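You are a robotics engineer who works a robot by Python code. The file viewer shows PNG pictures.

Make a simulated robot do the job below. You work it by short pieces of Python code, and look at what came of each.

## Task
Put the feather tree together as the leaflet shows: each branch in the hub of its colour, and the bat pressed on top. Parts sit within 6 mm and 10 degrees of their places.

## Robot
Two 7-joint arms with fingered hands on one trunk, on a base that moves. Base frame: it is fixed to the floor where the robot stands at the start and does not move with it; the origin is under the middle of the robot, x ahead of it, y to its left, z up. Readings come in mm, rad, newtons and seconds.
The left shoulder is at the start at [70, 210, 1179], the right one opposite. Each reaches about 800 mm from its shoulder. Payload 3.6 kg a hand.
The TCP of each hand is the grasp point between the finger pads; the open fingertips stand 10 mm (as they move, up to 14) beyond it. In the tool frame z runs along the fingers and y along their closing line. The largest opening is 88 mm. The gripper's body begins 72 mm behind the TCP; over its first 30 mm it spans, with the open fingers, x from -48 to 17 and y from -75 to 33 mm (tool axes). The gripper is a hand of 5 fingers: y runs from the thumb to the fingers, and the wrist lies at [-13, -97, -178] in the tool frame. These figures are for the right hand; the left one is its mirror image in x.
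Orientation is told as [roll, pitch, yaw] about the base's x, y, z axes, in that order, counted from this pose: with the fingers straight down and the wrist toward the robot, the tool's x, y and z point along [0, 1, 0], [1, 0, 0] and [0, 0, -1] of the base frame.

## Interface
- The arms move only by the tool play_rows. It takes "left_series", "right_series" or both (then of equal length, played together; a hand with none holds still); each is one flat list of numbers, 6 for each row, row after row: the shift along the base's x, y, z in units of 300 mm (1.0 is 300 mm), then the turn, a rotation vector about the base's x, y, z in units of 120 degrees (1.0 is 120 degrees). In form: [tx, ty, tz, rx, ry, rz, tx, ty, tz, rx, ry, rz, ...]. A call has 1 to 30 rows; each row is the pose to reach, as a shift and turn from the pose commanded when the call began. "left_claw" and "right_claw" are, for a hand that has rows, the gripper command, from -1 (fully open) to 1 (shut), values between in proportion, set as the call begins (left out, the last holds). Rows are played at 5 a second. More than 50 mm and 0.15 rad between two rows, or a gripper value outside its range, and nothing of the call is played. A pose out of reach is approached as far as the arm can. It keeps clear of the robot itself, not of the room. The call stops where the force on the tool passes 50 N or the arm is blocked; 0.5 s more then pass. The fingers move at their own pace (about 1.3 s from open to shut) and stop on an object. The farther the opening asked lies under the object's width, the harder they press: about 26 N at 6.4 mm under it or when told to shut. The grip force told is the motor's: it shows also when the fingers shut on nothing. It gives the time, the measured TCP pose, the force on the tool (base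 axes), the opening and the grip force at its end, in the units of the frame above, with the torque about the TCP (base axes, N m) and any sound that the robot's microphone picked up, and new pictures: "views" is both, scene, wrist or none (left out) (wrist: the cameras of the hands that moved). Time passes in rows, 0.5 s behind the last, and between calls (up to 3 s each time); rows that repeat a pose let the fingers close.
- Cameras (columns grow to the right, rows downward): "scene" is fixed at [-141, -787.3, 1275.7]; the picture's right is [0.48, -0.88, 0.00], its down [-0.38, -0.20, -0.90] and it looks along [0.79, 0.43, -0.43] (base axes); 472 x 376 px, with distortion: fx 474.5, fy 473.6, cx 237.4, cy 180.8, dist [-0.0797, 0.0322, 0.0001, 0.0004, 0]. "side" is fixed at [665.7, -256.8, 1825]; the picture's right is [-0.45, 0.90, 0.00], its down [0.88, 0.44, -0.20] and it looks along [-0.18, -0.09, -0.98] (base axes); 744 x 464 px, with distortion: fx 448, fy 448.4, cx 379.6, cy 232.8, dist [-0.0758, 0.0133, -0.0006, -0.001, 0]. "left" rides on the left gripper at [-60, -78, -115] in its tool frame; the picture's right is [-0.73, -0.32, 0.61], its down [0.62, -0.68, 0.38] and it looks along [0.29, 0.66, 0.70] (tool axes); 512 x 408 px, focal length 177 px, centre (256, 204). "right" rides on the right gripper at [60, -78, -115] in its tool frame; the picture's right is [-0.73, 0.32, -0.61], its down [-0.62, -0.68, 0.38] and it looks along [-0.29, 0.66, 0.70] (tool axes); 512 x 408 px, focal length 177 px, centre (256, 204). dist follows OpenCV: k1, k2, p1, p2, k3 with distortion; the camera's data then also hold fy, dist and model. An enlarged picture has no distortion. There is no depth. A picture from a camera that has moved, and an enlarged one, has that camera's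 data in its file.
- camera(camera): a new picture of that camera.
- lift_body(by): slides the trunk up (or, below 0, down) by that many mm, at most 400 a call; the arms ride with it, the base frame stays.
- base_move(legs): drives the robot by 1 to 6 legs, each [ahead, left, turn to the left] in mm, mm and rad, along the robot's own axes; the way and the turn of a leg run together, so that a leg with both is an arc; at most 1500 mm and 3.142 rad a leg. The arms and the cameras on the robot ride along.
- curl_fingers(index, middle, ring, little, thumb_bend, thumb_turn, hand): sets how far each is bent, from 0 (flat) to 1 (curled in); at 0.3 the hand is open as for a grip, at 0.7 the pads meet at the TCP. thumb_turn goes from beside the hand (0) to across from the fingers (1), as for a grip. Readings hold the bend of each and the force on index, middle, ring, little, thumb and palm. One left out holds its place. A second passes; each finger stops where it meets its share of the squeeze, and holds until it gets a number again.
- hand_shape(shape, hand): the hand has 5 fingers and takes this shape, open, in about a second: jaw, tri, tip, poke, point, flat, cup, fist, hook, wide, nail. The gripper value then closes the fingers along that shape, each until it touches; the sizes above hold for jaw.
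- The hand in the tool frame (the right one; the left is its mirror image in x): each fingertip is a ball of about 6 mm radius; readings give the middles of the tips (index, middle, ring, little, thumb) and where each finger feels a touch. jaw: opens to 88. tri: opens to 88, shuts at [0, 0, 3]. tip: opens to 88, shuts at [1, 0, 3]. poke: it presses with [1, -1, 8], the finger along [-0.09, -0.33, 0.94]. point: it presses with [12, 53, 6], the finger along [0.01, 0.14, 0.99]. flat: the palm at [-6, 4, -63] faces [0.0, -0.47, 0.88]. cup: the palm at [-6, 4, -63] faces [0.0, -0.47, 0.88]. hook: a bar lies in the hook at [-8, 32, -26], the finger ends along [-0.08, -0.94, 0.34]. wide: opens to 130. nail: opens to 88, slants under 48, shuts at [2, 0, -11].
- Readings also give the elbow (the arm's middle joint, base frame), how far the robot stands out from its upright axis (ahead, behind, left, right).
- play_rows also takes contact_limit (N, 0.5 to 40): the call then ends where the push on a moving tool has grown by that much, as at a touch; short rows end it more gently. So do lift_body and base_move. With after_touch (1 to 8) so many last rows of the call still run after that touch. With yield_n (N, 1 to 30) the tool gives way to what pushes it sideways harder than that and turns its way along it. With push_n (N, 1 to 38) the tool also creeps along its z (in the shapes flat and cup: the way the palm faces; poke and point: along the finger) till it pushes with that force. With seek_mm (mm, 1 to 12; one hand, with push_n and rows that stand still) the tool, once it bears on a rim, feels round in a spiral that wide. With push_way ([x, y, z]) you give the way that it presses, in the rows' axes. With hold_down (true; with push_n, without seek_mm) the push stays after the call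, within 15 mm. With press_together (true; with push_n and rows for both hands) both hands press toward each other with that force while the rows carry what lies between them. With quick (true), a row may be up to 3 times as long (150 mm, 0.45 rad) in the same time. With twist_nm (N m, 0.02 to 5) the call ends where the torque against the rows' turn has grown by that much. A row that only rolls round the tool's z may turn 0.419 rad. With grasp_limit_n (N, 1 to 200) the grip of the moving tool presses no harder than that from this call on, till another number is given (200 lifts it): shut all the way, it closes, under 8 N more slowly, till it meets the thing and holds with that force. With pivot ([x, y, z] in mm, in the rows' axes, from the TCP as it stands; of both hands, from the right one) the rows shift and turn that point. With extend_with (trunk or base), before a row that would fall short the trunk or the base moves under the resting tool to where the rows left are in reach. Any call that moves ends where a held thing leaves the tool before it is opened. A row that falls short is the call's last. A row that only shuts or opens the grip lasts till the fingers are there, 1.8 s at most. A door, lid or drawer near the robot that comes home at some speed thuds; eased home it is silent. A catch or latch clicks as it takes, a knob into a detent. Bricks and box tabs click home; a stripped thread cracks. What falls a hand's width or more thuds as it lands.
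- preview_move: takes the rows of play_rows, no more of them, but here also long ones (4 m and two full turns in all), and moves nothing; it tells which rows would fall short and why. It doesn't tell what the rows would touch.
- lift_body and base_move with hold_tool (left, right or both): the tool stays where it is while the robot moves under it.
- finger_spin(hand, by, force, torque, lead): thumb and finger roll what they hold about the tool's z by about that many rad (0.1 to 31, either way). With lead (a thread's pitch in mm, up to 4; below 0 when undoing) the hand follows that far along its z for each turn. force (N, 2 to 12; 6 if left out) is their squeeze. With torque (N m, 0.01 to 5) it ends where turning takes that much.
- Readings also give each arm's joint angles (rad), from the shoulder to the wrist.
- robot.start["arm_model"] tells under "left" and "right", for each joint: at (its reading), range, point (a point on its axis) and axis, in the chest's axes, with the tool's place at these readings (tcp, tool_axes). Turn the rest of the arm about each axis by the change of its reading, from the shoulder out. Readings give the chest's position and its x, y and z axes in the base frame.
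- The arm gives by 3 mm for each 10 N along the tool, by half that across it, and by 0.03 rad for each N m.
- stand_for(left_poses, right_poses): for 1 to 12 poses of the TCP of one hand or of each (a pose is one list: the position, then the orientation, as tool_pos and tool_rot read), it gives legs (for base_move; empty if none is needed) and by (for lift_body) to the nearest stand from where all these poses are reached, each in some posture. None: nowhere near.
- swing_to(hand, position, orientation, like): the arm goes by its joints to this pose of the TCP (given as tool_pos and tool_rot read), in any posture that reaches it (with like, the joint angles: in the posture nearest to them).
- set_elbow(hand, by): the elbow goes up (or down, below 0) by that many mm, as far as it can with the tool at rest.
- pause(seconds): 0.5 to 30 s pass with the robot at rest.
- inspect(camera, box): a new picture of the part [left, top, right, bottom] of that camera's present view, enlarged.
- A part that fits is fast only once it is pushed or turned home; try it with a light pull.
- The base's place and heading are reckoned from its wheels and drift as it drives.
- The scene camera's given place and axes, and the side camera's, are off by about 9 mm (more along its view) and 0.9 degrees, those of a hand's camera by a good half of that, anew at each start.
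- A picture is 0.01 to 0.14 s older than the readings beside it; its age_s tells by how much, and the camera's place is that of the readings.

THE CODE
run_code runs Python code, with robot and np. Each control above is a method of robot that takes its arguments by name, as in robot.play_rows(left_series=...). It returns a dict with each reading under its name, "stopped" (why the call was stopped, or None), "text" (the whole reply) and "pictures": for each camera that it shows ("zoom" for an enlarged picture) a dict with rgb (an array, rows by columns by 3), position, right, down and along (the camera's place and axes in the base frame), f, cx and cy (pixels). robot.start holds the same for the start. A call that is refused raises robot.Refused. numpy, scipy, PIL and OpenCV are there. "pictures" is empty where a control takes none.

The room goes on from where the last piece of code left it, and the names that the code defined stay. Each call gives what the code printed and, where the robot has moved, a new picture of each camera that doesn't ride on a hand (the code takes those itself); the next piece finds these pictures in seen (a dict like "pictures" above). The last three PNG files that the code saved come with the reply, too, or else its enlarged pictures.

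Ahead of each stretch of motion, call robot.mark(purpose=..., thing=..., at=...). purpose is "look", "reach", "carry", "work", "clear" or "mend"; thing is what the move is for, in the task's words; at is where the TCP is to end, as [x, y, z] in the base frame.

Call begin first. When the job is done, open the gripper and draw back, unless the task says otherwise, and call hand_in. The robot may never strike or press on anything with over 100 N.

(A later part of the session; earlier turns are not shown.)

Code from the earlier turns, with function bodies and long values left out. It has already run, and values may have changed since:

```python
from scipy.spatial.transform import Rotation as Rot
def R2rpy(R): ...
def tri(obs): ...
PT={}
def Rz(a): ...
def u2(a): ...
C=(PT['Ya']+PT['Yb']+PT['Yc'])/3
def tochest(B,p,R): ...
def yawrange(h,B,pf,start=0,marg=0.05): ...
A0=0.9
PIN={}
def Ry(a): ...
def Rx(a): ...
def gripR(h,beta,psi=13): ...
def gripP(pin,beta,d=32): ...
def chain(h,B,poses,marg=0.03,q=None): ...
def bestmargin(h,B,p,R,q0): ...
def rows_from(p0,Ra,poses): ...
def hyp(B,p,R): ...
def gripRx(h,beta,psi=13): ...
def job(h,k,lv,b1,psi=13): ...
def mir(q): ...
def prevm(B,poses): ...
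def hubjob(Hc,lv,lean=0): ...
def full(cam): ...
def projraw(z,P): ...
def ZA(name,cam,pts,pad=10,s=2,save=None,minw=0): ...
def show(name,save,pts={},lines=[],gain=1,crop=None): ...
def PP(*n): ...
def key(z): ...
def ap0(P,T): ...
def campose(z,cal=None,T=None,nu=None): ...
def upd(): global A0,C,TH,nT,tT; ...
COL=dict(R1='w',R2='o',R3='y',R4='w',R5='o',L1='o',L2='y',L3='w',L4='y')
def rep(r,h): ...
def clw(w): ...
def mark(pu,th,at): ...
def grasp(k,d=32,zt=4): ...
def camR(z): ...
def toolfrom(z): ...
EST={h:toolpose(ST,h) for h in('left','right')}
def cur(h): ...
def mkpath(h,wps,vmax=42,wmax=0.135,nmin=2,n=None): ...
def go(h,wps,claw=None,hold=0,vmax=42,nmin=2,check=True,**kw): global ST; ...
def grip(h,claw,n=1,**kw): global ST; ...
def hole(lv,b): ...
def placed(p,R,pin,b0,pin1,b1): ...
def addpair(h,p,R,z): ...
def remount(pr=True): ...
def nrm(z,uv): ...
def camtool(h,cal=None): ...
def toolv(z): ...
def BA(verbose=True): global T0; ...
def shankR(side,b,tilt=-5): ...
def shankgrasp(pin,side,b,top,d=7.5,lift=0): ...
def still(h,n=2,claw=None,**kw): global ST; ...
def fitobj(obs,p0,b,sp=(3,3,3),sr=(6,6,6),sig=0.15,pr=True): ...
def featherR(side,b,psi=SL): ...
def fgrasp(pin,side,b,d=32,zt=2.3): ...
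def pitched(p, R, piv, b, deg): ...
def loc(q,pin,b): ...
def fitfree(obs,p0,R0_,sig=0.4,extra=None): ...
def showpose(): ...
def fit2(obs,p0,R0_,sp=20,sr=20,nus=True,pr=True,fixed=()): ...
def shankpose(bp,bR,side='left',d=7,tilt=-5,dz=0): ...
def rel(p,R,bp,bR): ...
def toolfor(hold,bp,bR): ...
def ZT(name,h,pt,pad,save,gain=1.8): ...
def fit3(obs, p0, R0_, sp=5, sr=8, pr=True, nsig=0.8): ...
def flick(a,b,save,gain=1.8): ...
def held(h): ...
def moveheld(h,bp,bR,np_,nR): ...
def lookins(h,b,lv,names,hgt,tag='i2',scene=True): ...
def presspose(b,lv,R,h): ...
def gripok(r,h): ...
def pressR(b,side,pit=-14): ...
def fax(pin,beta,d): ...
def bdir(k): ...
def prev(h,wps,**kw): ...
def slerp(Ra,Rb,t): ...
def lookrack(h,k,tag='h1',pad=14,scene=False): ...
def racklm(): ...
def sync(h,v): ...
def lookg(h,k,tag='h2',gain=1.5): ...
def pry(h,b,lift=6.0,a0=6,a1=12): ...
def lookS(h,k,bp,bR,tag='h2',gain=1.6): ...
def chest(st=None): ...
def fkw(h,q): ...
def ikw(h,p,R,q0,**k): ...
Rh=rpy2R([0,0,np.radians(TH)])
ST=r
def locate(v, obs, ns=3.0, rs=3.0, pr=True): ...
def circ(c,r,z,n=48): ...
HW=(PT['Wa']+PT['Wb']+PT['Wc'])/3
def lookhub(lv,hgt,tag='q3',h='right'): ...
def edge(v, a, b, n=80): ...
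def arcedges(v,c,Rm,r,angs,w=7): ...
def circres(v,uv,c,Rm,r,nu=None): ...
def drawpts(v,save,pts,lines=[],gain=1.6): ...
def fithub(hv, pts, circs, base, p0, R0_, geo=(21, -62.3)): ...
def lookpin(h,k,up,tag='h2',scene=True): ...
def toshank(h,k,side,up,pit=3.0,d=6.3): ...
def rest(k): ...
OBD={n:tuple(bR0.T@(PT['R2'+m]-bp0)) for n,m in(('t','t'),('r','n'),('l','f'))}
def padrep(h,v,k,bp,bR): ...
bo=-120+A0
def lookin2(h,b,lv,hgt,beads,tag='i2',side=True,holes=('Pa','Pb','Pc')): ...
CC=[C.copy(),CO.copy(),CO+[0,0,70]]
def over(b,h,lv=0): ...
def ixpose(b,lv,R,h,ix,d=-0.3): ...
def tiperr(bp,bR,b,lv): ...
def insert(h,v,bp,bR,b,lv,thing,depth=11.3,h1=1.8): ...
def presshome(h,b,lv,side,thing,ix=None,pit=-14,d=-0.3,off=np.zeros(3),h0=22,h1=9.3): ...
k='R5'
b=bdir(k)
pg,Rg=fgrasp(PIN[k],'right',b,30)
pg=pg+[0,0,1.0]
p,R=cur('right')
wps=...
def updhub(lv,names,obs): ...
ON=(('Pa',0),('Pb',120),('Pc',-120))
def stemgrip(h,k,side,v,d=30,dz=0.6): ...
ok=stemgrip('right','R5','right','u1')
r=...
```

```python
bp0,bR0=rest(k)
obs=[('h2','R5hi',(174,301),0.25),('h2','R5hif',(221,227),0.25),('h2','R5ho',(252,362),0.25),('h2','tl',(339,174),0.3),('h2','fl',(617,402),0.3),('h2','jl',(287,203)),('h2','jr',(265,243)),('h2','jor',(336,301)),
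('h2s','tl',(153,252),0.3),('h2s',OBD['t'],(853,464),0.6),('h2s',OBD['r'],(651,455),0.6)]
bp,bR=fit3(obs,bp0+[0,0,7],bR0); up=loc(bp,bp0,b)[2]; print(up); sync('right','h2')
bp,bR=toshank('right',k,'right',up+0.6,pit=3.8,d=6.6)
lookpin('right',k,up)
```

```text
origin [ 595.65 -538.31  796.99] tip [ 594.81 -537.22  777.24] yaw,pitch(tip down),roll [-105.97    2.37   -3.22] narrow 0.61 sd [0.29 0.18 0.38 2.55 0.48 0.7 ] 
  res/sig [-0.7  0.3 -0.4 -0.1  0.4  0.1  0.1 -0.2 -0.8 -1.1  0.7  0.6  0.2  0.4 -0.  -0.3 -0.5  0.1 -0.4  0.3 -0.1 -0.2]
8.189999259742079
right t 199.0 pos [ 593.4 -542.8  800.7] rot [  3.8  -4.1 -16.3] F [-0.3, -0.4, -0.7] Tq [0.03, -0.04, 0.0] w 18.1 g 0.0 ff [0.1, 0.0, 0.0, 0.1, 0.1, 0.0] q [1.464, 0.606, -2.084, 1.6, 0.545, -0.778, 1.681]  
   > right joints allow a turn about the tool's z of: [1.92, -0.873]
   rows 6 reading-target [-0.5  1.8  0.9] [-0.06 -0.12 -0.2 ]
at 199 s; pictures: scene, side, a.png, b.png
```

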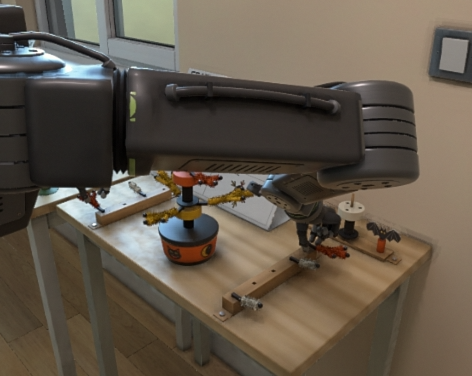

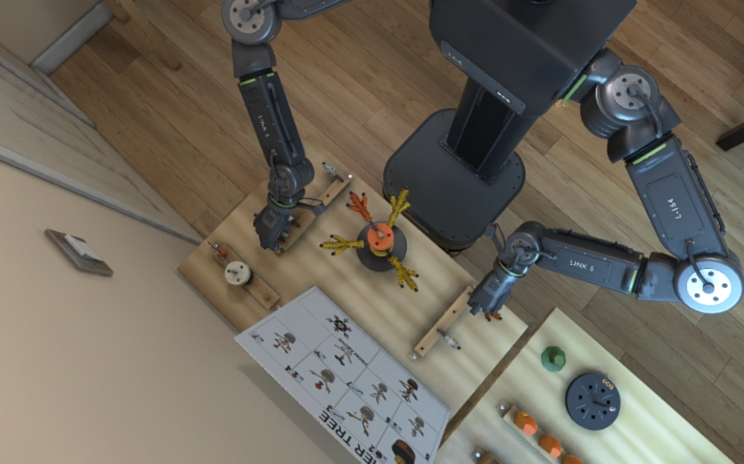

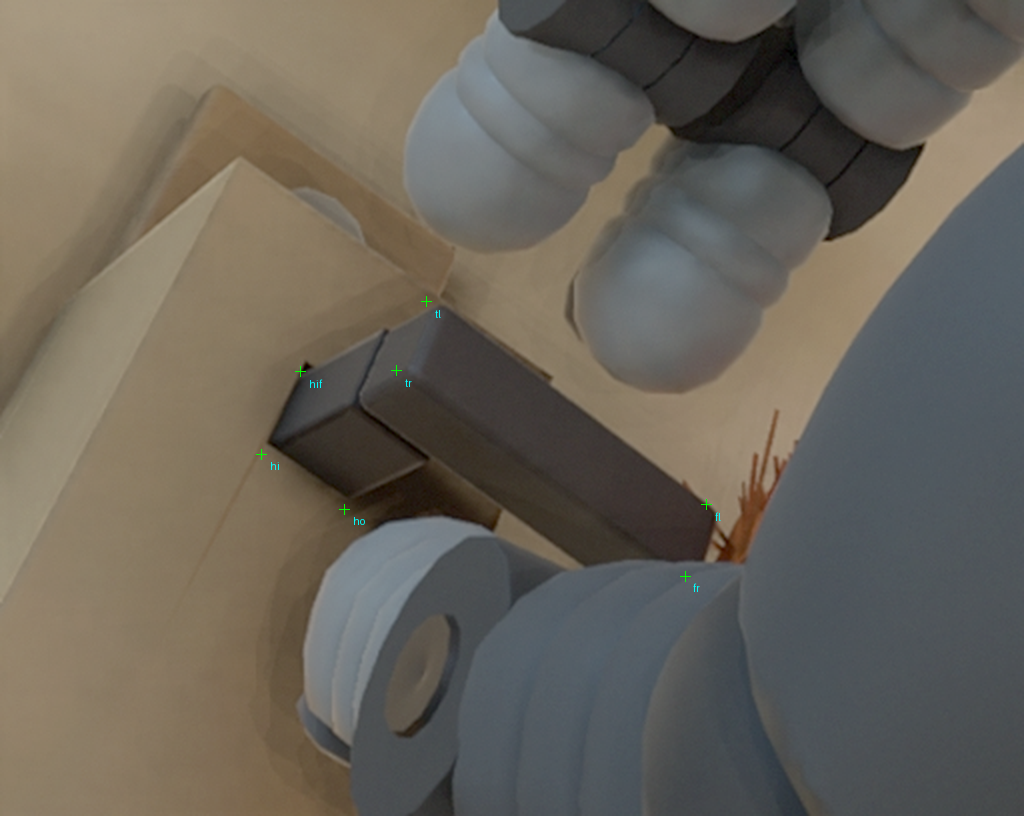

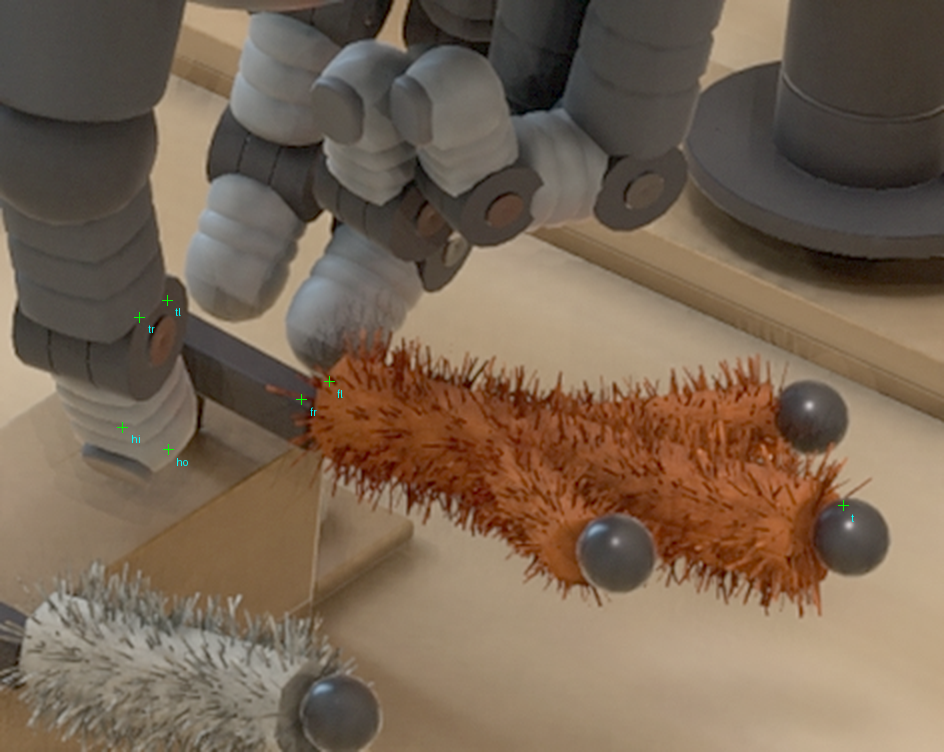

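```python
obs=[('h2','R5hi',(268,442),0.25),('h2','R5hif',(306,361),0.25),('h2','R5ho',(349,499),0.25),('h2','tl',(443,306)),('h2','tr',(415,375)),('h2','fl',(716,511),0.3),('h2','jl',(387,330)),('h2','jr',(358,400)),('h2','jor',(428,458)),
('h2s',OBD['t'],(851,537),0.3),('h2s',OBD['r'],(617,553),0.3),('h2s',OBD['l'],(812,416),0.3)]
bp,bR=fit2(obs,bp,bR); padrep('right','h2',k,bp,bR)
def shankgrip(h,v,k,side,bp,bR,d=6.8):
    sync(h,v); p,R=cur(h); ps,Rs=shankpose(bp+[0,0,1.0],bR,side,d,-4); e=Rz(bdir(k)).T@(ps-p); print('needed',e,Rot.from_matrix(Rs@R.T).as_rotvec(degrees=True))
    if abs(e[2])>1.2 or abs(e[0])>1.3 or abs(e[1])>1.8:
        go(h,[(ps,Rs,2)],nmin=2,claw=clw(12))
    r=still(h,3,claw=1,grasp_limit_n=8); return gripok(r,h)
ok=shankgrip('right','h2',k,'right',bp,bR)
lookpin('right',k,8)
```

```text
origin [ 594.5  -537.63  798.42] yaw,pitch(tip down),roll [-104.83    5.02   -1.43] sd [0.46 0.42 0.81 0.7  0.72 0.54] 
  res/sig [-0.2  0.3 -0.1  0.1  0.2 -0.2 -0.1 -0.5  0.1 -0.2 -0.6 -0.   0.3  0.2  0.   1.2 -0.  -0.7  0.1  0.4 -0.3 -0.2  0.1 -0.3]
raise [ 0.27 -1.5   9.62]
I [-1.6 15.4  0.6]
M [12.8 14.7  0.7]
T [  4.9 -14.1  -1.1]
needed [ 1.14 -1.09  0.84] [1.55 1.05 1.09]
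right t 200.9 pos [ 593.6 -542.8  800.5] rot [  3.8  -4.1 -16.3] F [1.3, -0.1, 0.2] Tq [0.0, 0.02, -0.01] w 5.8 g 8.2 ff [3.1, 2.5, 0.1, 0.1, 5.3, 0.0] q [1.464, 0.606, -2.084, 1.6, 0.545, -0.778, 1.681]  
   > right joints allow a turn about the tool's z of: [1.92, -0.873]
   tips [[7.8, 6.0, 2.8], [-7.7, 6.5, 1.9], [-20.3, -6.1, -52.3], [-30.4, -6.9, -57.5], [0.4, -7.7, 0.6]] touch [[7.1, 2.3, 2.9], [-8.5, 1.1, 2.0], None, None, [-0.3, -3.0, 2.1]] meanF [0.1, -0.21, 0.12]
touch-tip z [0.1, 0.1, 1.5]
at 201 s; pictures: scene, side, a.png, b.png
```

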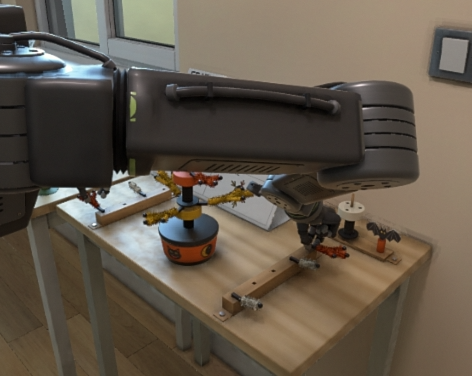

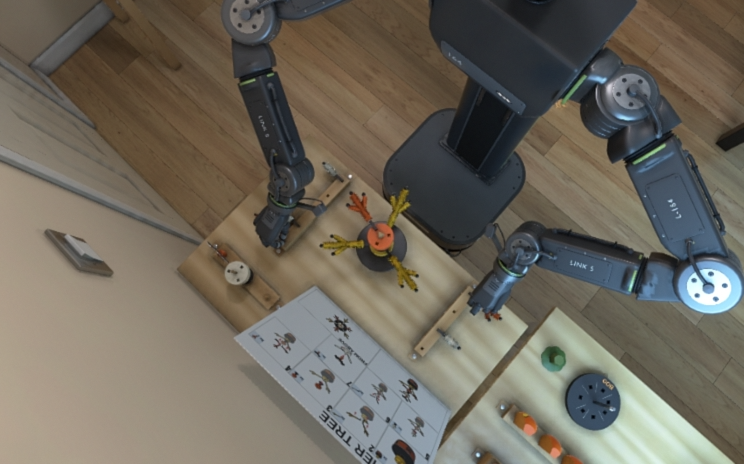

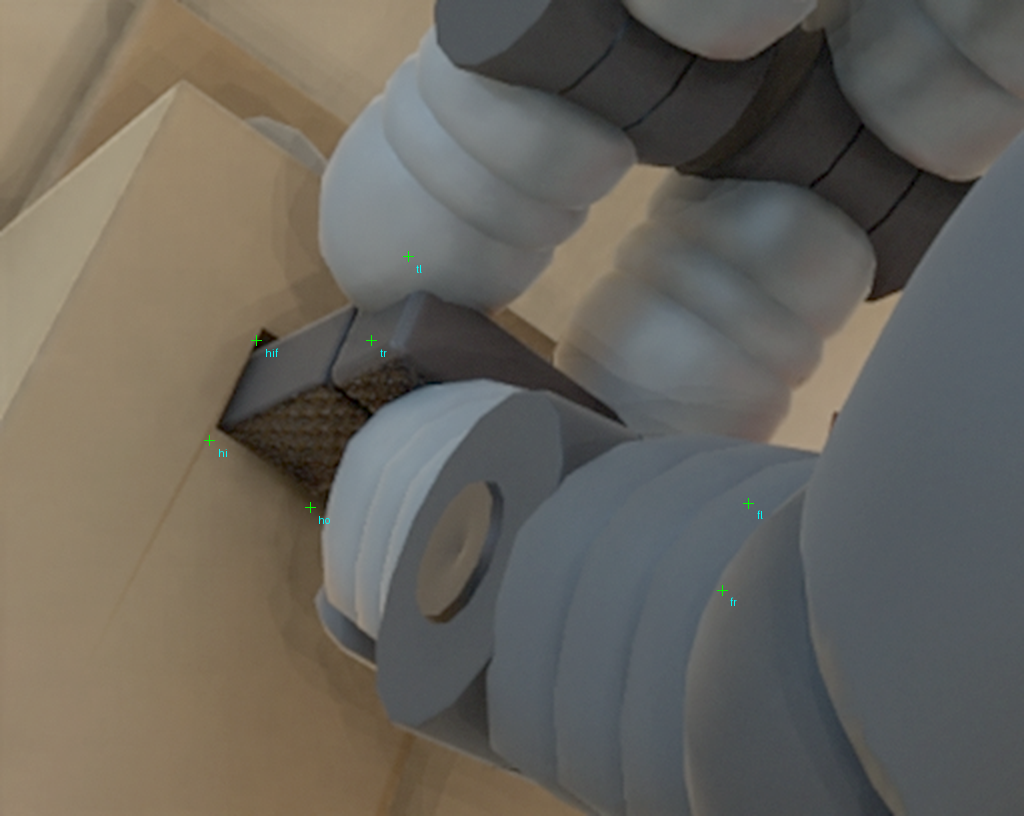

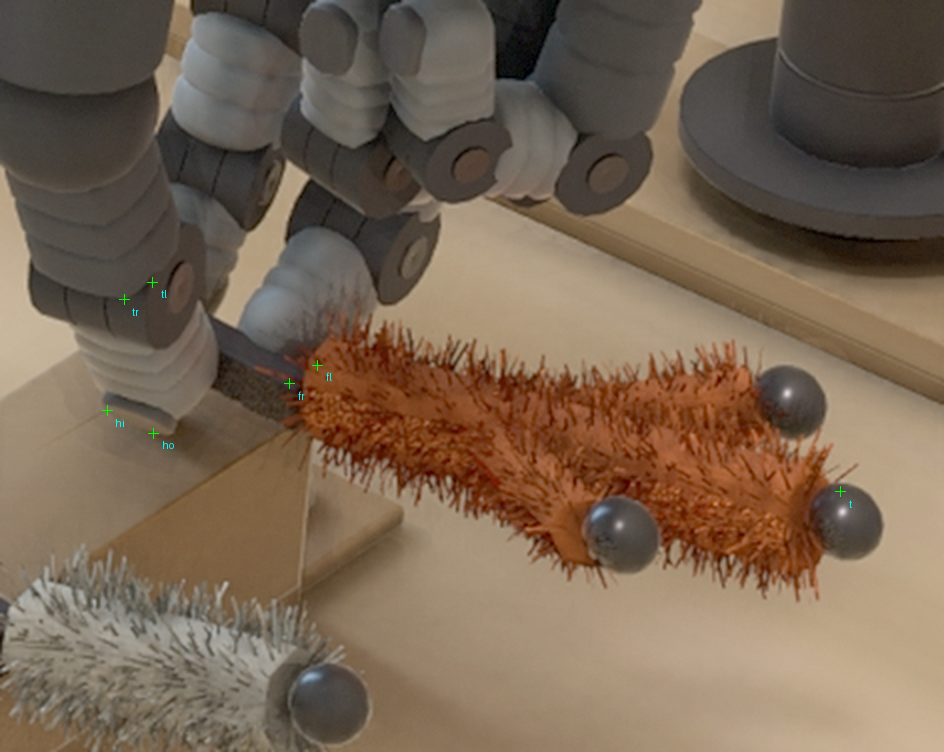

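```python
p,R=cur('right'); HOLD=rel(p,R,bp,bR)
bo=A0
pf,Rf=toolfor(HOLD,over(bo,7,1),Rz(bo)); print(pf,np.degrees(R2rpy(Rf)))
mark('carry','orange branch',pf-[0,0,17])
wps=[(p+[0,0,5],R,3),(p+[0,0,13],R,5),(p+[-2,6,65],slerp(R,Rf,0.12),25),(np.array([570,-470,950.]),slerp(R,Rf,0.5),35),(pf+[8,-25,14],slerp(R,Rf,0.95),30),(pf,Rf,10)]
r=go('right',wps,hold=1); gripok(r,'right')
bq,bRq=lookin2('right',bo,1,7,list(OBD.values()))
```

```text
[ 531.29 -326.35  964.16] [-1.2  -5.51 90.31]
right t 206.4 pos [ 530.9 -327.2  964.9] rot [-1.  -5.6 90.1] F [0.6, 0.9, -0.8] Tq [0.0, 0.02, -0.01] w 5.4 g 7.7 ff [2.7, 2.9, 0.0, 0.0, 5.5, 0.1] q [1.581, 0.422, -1.696, 1.562, 2.15, -0.913, -0.939]  
   > right joints allow a turn about the tool's z of: [0.524, -0.873]
   rows 25 reading-target [-0.4 -0.8  0.7] [ 0.1   0.22 -0.16]
touch-tip z [-1.6, -0.4, 1.4]
at 206 s; pictures: scene, side, a.png, b.png, c.png
```

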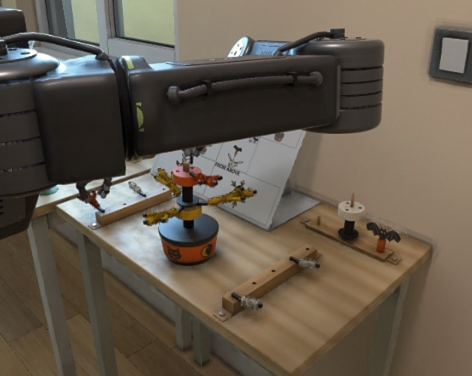

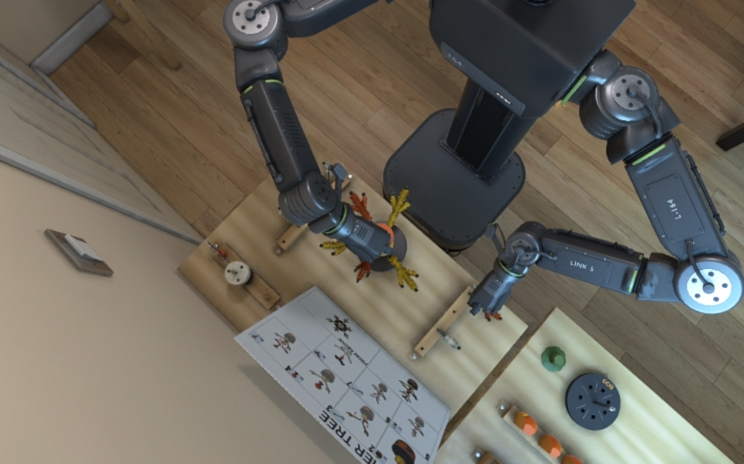

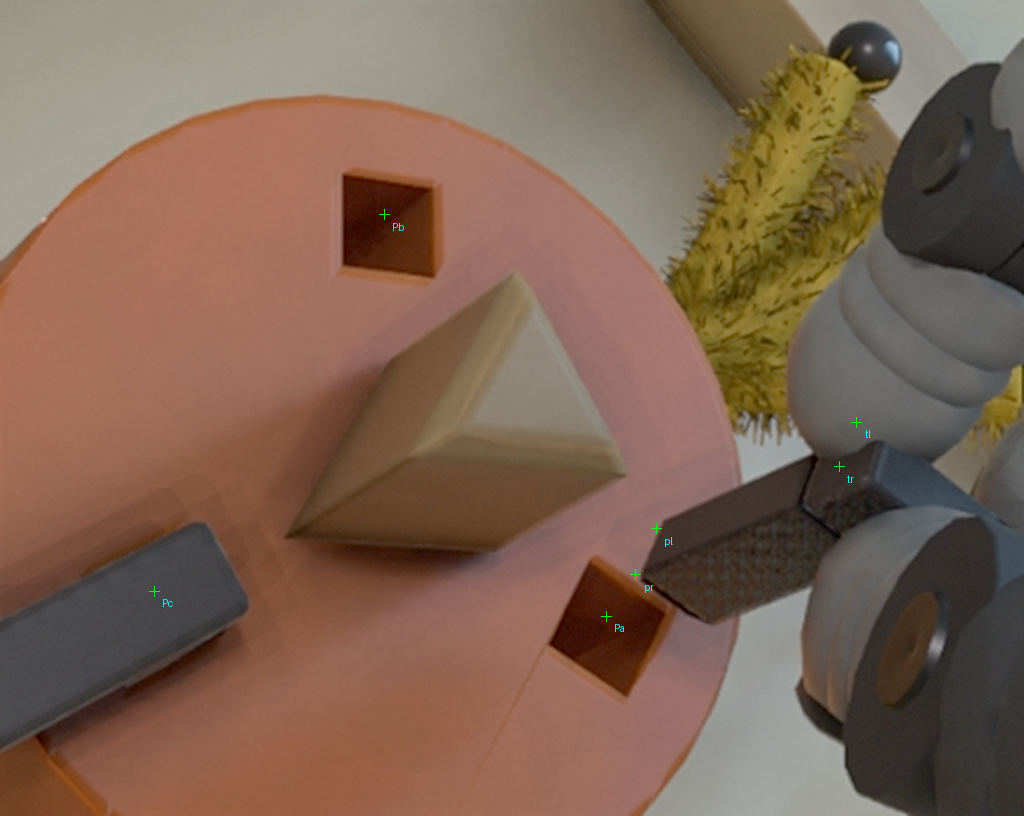

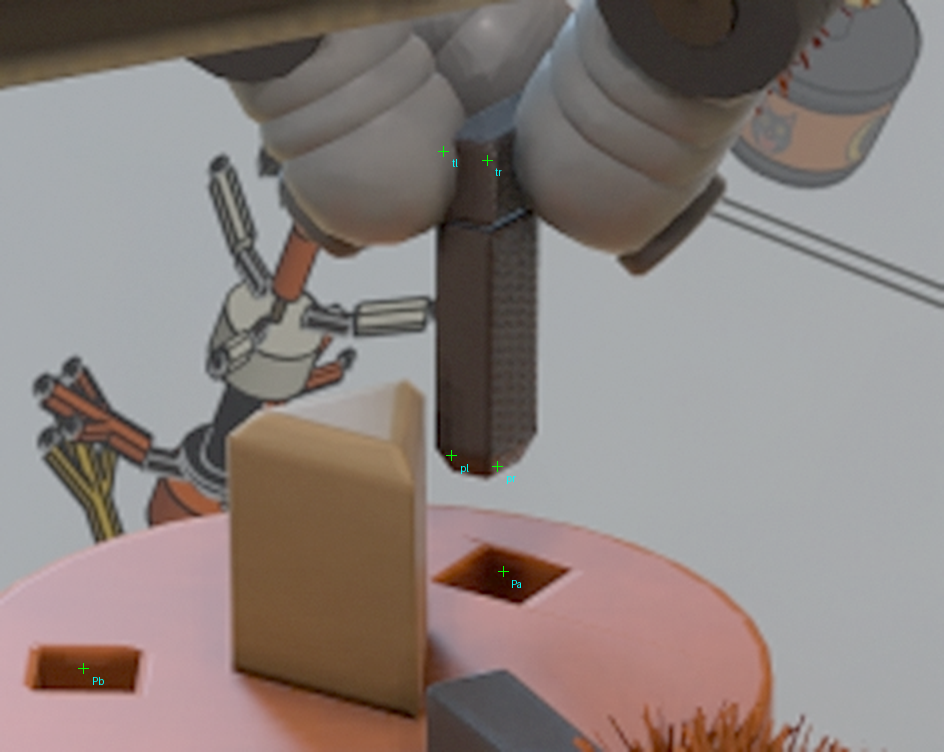

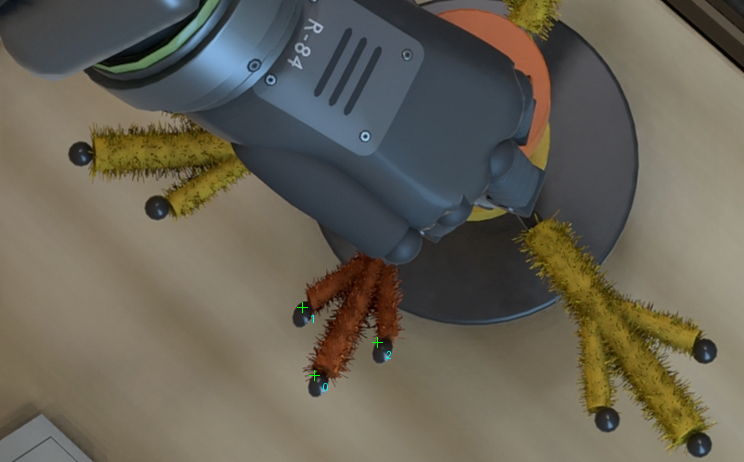

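```python
obs=[('i2','Pa',(611,628),0.25),('i2','Pb',(388,227),0.25),('i2','tl',(882,441),0.4),('i2','jl',(815,456),0.3),('i2','jr',(800,506),0.3),('i2','jor',(838,539),0.3),('i2','pl',(663,522)),('i2','pr',(641,579)),('i2','por',(709,624)),
('i2s','tr',(495,142),0.4),('i2s','jl',(440,222),0.3),('i2s','jr',(490,232),0.3),('i2s','jor',(537,208),0.3),('i2s','pl',(436,447),0.3),('i2s','pr',(488,461),0.3),('i2s','por',(538,429),0.3),
('i2t',OBD['t'],(317,385),1.0),('i2t',OBD['r'],(302,316),1.2),('i2t',OBD['l'],(382,351),1.2)]
bp,bR=fit3(obs,bq,bRq); print(tiperr(bp,bR,bo,1),bo)
```

```text
origin [ 525.99 -327.13  962.39] tip [ 525.15 -326.85  942.61] yaw,pitch(tip down),roll [2.22 2.41 0.92] narrow 0.69 sd [0.27 0.24 0.2  0.63 0.57 0.54] 
  res/sig [-0.6 -0.4 -0.2 -0.3 -1.4 -1.5 -0.1 -0.3 -1.1  0.   4.8  3.5 -0.3  0.6 -0.3 -1.3 -0.5 -0.4 -0.7  1.3  0.1 -0.5  0.1 -0.3 -0.3 -0.5  0.6  0.2  0.3
 -0.3 -0.6  0.9  0.4 -0.9 -0.1 -0.8  0.5 -0.4]
[-0.49  0.59  7.43] 1.20292550197892
at 206 s; pictures: none, as the robot has not moved
```

```python
r=insert('right','i2',bp,bR,bo,1,'orange branch',depth=12)
bq,bRq=lookin2('right',bo,1,-11.3,[],side=False)
```

```text
right t 208.7 pos [ 530.8 -326.   946. ] rot [-3.5 -4.9 89.4] F [-0.1, -0.5, 0.5] Tq [0.0, 0.01, -0.01] w 5.4 g 7.6 ff [2.5, 2.9, 0.0, 0.1, 5.5, 0.1] q [1.569, 0.429, -1.745, 1.6, 2.089, -0.826, -0.927]  
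   > right joints allow a turn about the tool's z of: [0.349, -1.047]
   rows 9 reading-target [ 0.2  0.6 -0.4] [ 0.2   0.15 -0.14]
touch-tip z [-1.1, -0.1, 1.8]
at 209 s; pictures: scene, side, a.png, b.png
```

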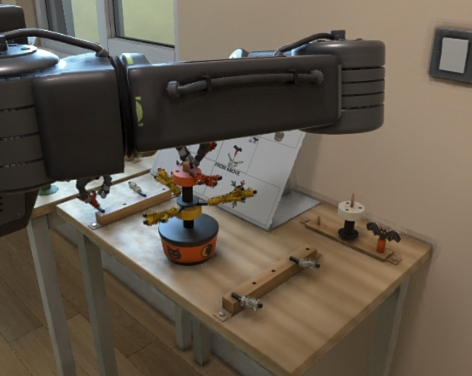

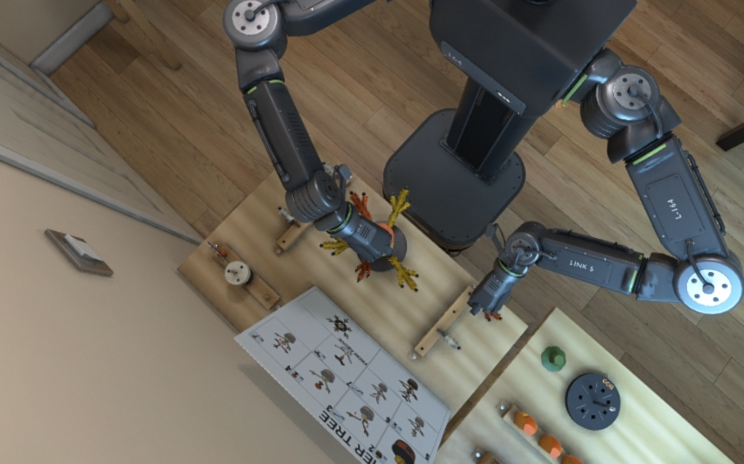

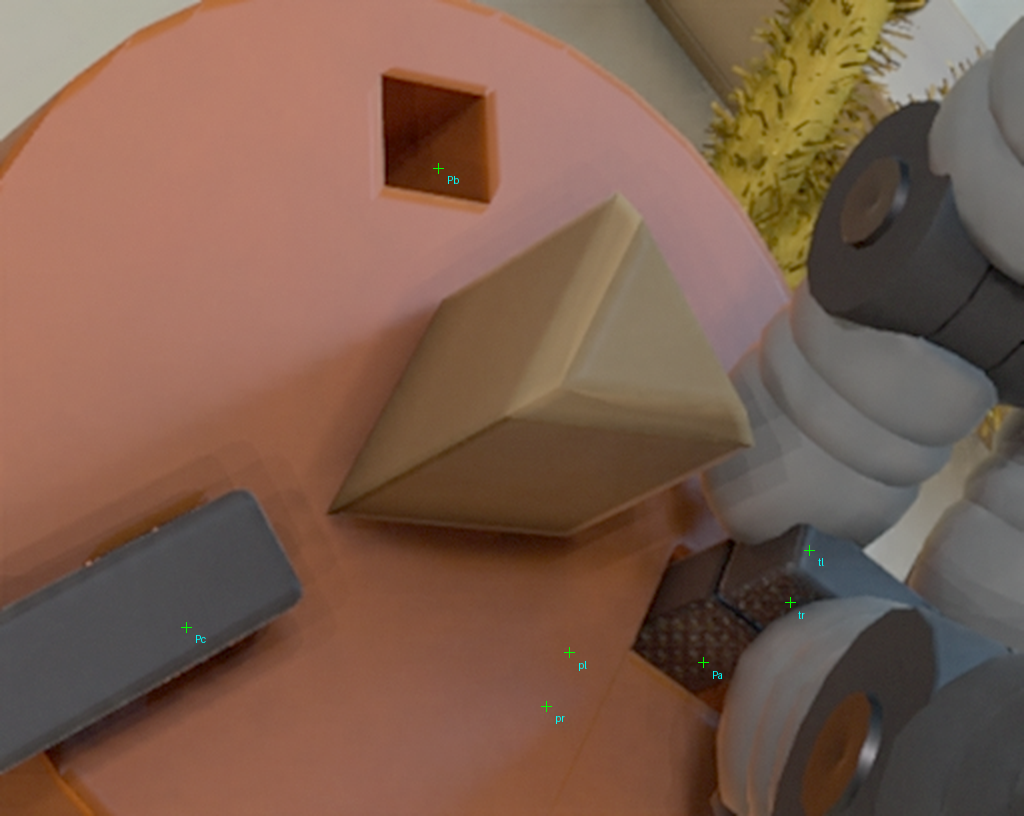

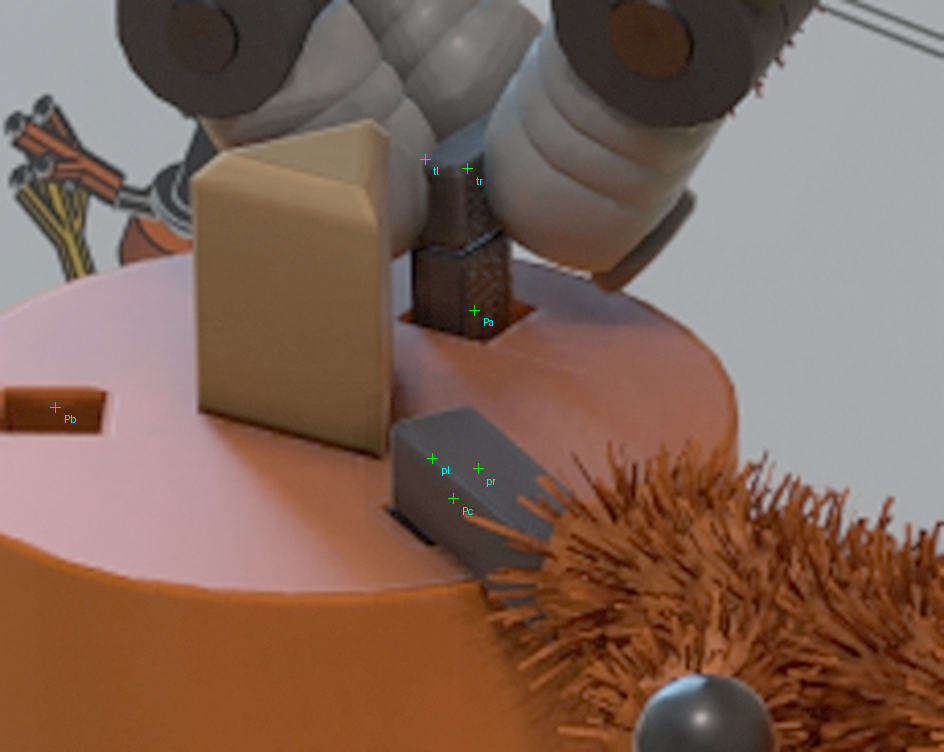

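```python
locate('i2',[('Pb',(435,141)),('Pa',(698,636))],ns=1.2,rs=1.5); sync('right','i2')
r=presshome('right',bo,1,'right','orange branch',pit=-11,d=1.3,h0=21)
bq,bRq=lookin2('right',bo,1,-16.3,[],side=False)
print(r['right_fingertips'],r.get('right_touch'))
```

```text
nu [ 0.3  1.3 -0.1 -0.3  0.  -0.1] res [-0.2  0.2  0.2 -0. ] tool [ 530.72 -325.3   945.62]
right t 210.8 pos [ 533.9 -331.5  962.3] rot [-10.7  -3.9  92.1] F [0.2, 0.1, -0.6] Tq [-0.01, 0.03, 0.0] w 12.4 g 0.1 ff [0.0, 0.0, 0.0, 0.0, 0.0, 0.1] q [1.604, 0.475, -1.737, 1.684, 2.007, -0.777, -0.935]  
   > right joints allow a turn about the tool's z of: [0.349, -1.571]
   rows 5 reading-target [ 0.6 -1.6 -0.1] [-0.04  0.37  0.13]
right t 212.6 pos [ 533.  -331.6  951.3] rot [-10.7  -3.9  92.2] F [-0.8, 0.4, 3.6] Tq [0.01, 0.01, 0.01] w 0.0 g 7.8 ff [0.0, 0.0, 0.1, 0.0, 0.0, 0.1] q [1.578, 0.471, -1.744, 1.676, 1.991, -0.763, -0.948]  
   > right joints allow a turn about the tool's z of: [0.349, -1.92]
   rows 6 reading-target [-0.3 -1.7  2.6] [-0.04  0.37  0.25]
[[6.8, 2.2, 2.4], [-7.2, 2.2, 3.3], [-21.0, -4.8, -52.1], [-29.5, -5.9, -56.2], [-0.5, -2.5, 3.0]] None
at 214 s; pictures: scene, side, a.png, b.png
```

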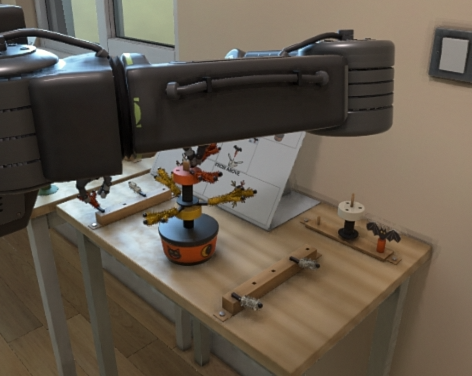

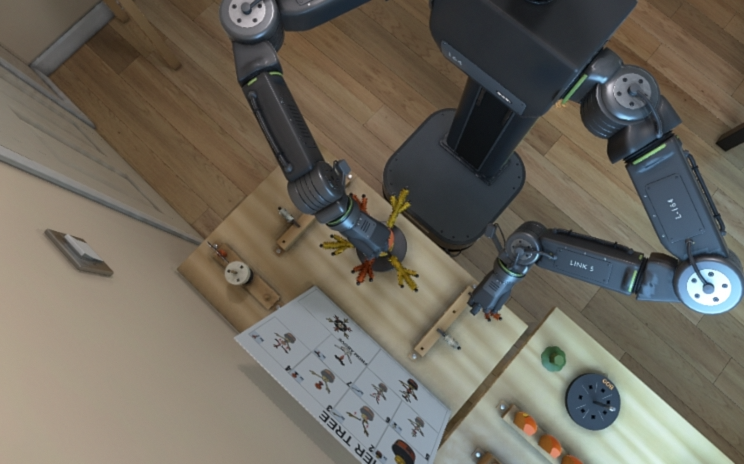

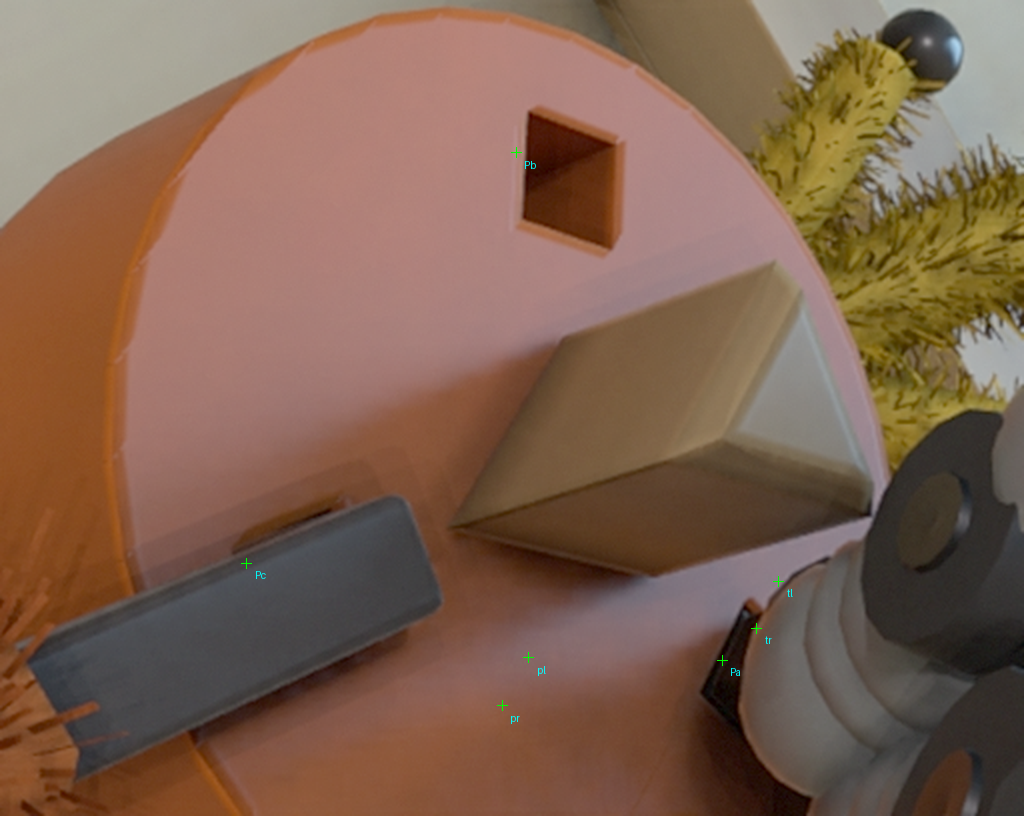

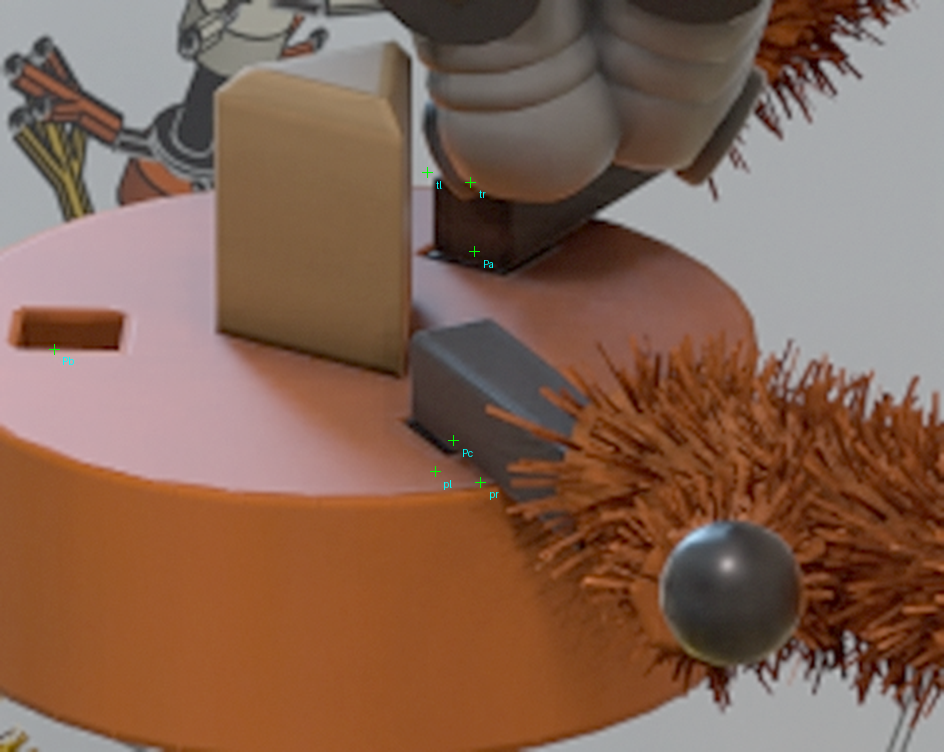

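```python
p,R=cur('right'); pgW=HW-[0,0,5.5]
wps=[(p+[2,-3,28],R,16),(np.array([590,-430,990.]),slerp(R,Rh,0.5)),(np.array([685,-565,940.]),slerp(R,Rh,0.95)),(HW+[0,0,42],Rh,22)]
mark('clear','orange branch',HW+[0,0,42])
r=go('right',wps,claw=clw(70),hold=1)
z=ZA('scO','scene',[C+[0,0,95],C-[0,0,10]],6,2); show('scO','b.png',{n:PT[n] for n in('Pa','Pb','Pc')},gain=1.5)
z=ZA('sdO','side',[C+[0,0,70]+50*u2(a) for a in(0,90,180,270)],4,1); show('sdO','c.png',{n:PT[n] for n in('Pa','Pb','Pc')},gain=1.2)
lookrack('left','L1',tag='u1')
```

```text
right t 220.2 pos [ 708.5 -583.7  880.2] rot [  0.1   0.1 -16. ] F [0.5, 0.6, -0.2] Tq [0.0, -0.01, -0.02] w 70.1 g 0.1 ff [0.0, 0.0, 0.0, 0.1, 0.0, 0.0] q [1.595, 0.332, -2.103, 0.969, 1.356, -0.668, 0.922]  
   > right joints allow a turn about the tool's z of: [0.873, -0.873]
   rows 25 reading-target [0.9 1.3 0.8] [ 0.07  0.04 -0.08]
at 220 s; pictures: scene, side, b.png, c.png, a.png
```

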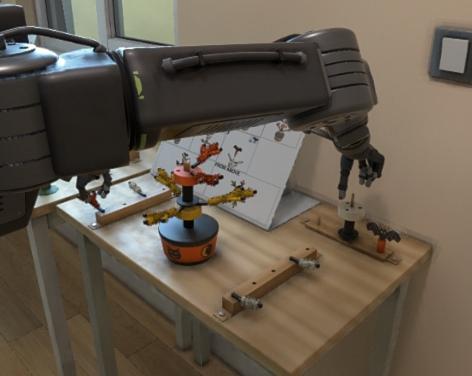

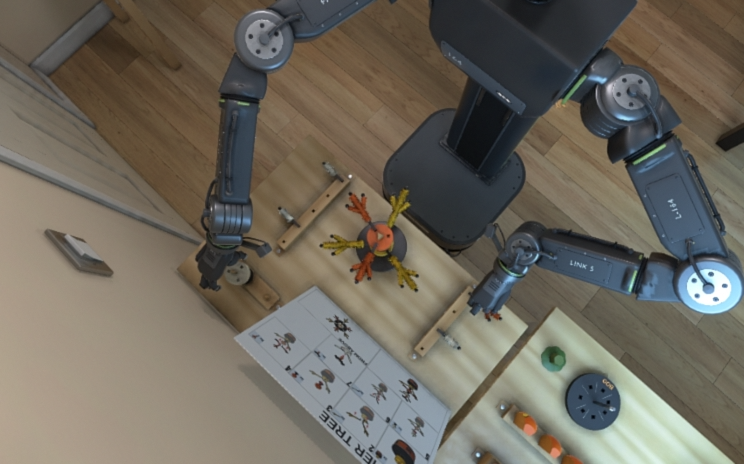

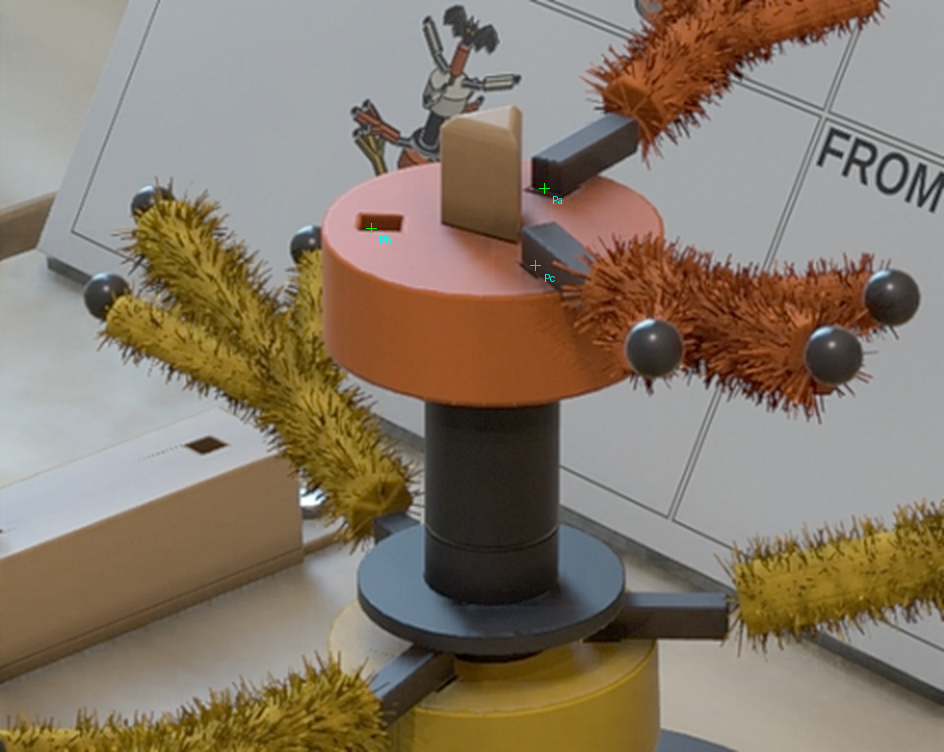

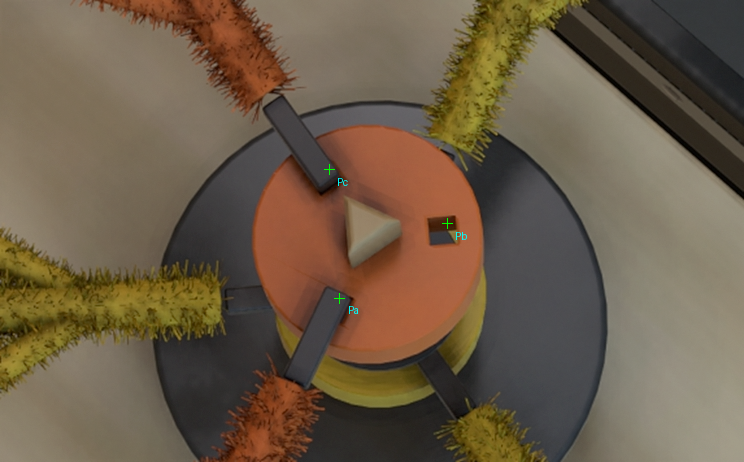

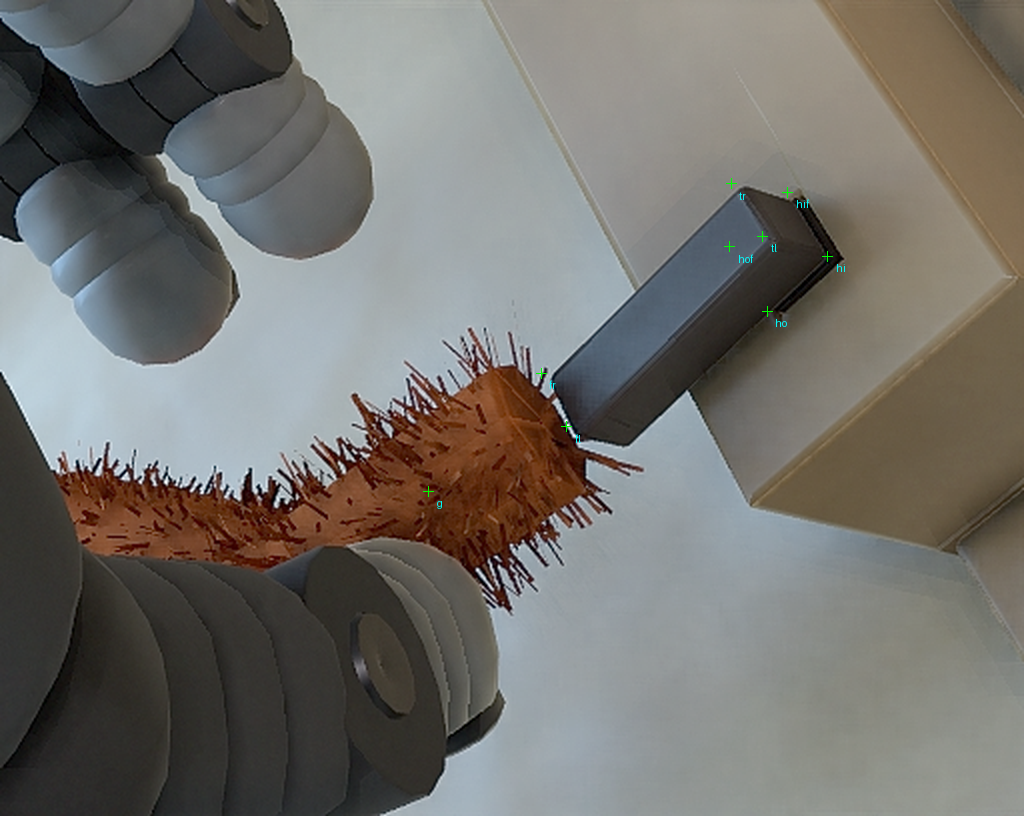

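```python
updhub(1,ON,{'Pb':[('sdO',(443,230)),('scO',(380,222))]})
k='L1'; b=bdir(k)
locate('u1',[('L1hi',(845,259)),('L1hif',(800,189)),('L1ho',(779,318)),('LcNI',(1016,278)),('LcNO',(752,506))][:3],ns=1.2,rs=1.5)
print(ST['left_tool_pos'])
ok=stemgrip('left','L1','left','u1',dz=0.8)
if ok:
    r=pry('left',b,lift=7.0); gripok(r,'left')
lookpin('left',k,7)
```

```text
hub 1 shift [ 1.71 -0.27  0.38] {'Pb': array([-0., -0.,  0.])}
nu [-0.7  0.   1.1  0.  -0.2  0. ] res [-1.2 -0.2  0.4  1.8  0.7 -1.6] tool [516.64 -73.82 817.11]
[517.0, -74.3, 817.7]
left t 222.3 pos [521.5 -71.3 797.9] rot [ 12.4  -4.  -16.8] F [0.2, 0.3, -0.3] Tq [-0.04, 0.0, -0.03] w 18.7 g 0.1 ff [0.1, 0.1, 0.0, 0.1, 0.0, 0.0] q [1.318, 1.246, -2.136, 2.295, 0.077, -1.152, 1.555]  
   > left joints allow a turn about the tool's z of: [1.047, -0.175]
   rows 5 reading-target [ 0.4 -1.8  1.9] [-0.47  0.02 -0.12]
landed [-1.24 -0.36  1.33]
left t 223.7 pos [520.7 -72.8 797.8] rot [ 12.4  -4.  -16.8] F [-0.6, -0.3, 1.0] Tq [0.01, 0.01, -0.04] w 8.5 g 11.9 ff [5.3, 4.0, 0.1, 0.0, 9.9, 0.1] q [1.312, 1.243, -2.136, 2.29, 0.073, -1.148, 1.559]  
   > left joints allow a turn about the tool's z of: [1.047, -0.175]
   rows 3 reading-target [-0.4 -3.3  1.8] [-0.47  0.02 -0.12]
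[[-7.2, 8.8, 3.6], [7.9, 8.0, 2.4], [21.1, -6.1, -50.6], [30.6, -7.4, -55.4], [0.5, -9.5, 1.8]] [[-6.2, 4.7, 4.1], [7.9, 5.7, 2.7], None, None, [0.1, -5.3, 2.7]]
touch-tip z [0.5, 0.3, 0.9]
left t 225.6 pos [521.4 -69.9 802.7] rot [  0.6  -3.9 -15.9] F [-0.2, -3.2, -1.9] Tq [-0.04, -0.01, 0.05] w 7.2 g 11.8 ff [4.1, 4.0, 0.0, 0.0, 7.7, 0.1] q [1.321, 1.382, -2.103, 2.274, 0.105, -0.866, 1.587]  
   > left joints allow a turn about the tool's z of: [0.524, -0.873]
   rows 7 reading-target [ 0.1 -0.9 -0.4] [-0.14  0.15 -0.01]
touch-tip z [0.3, 1.0, 1.0]
at 226 s; pictures: scene, side, a.png, b.png
```

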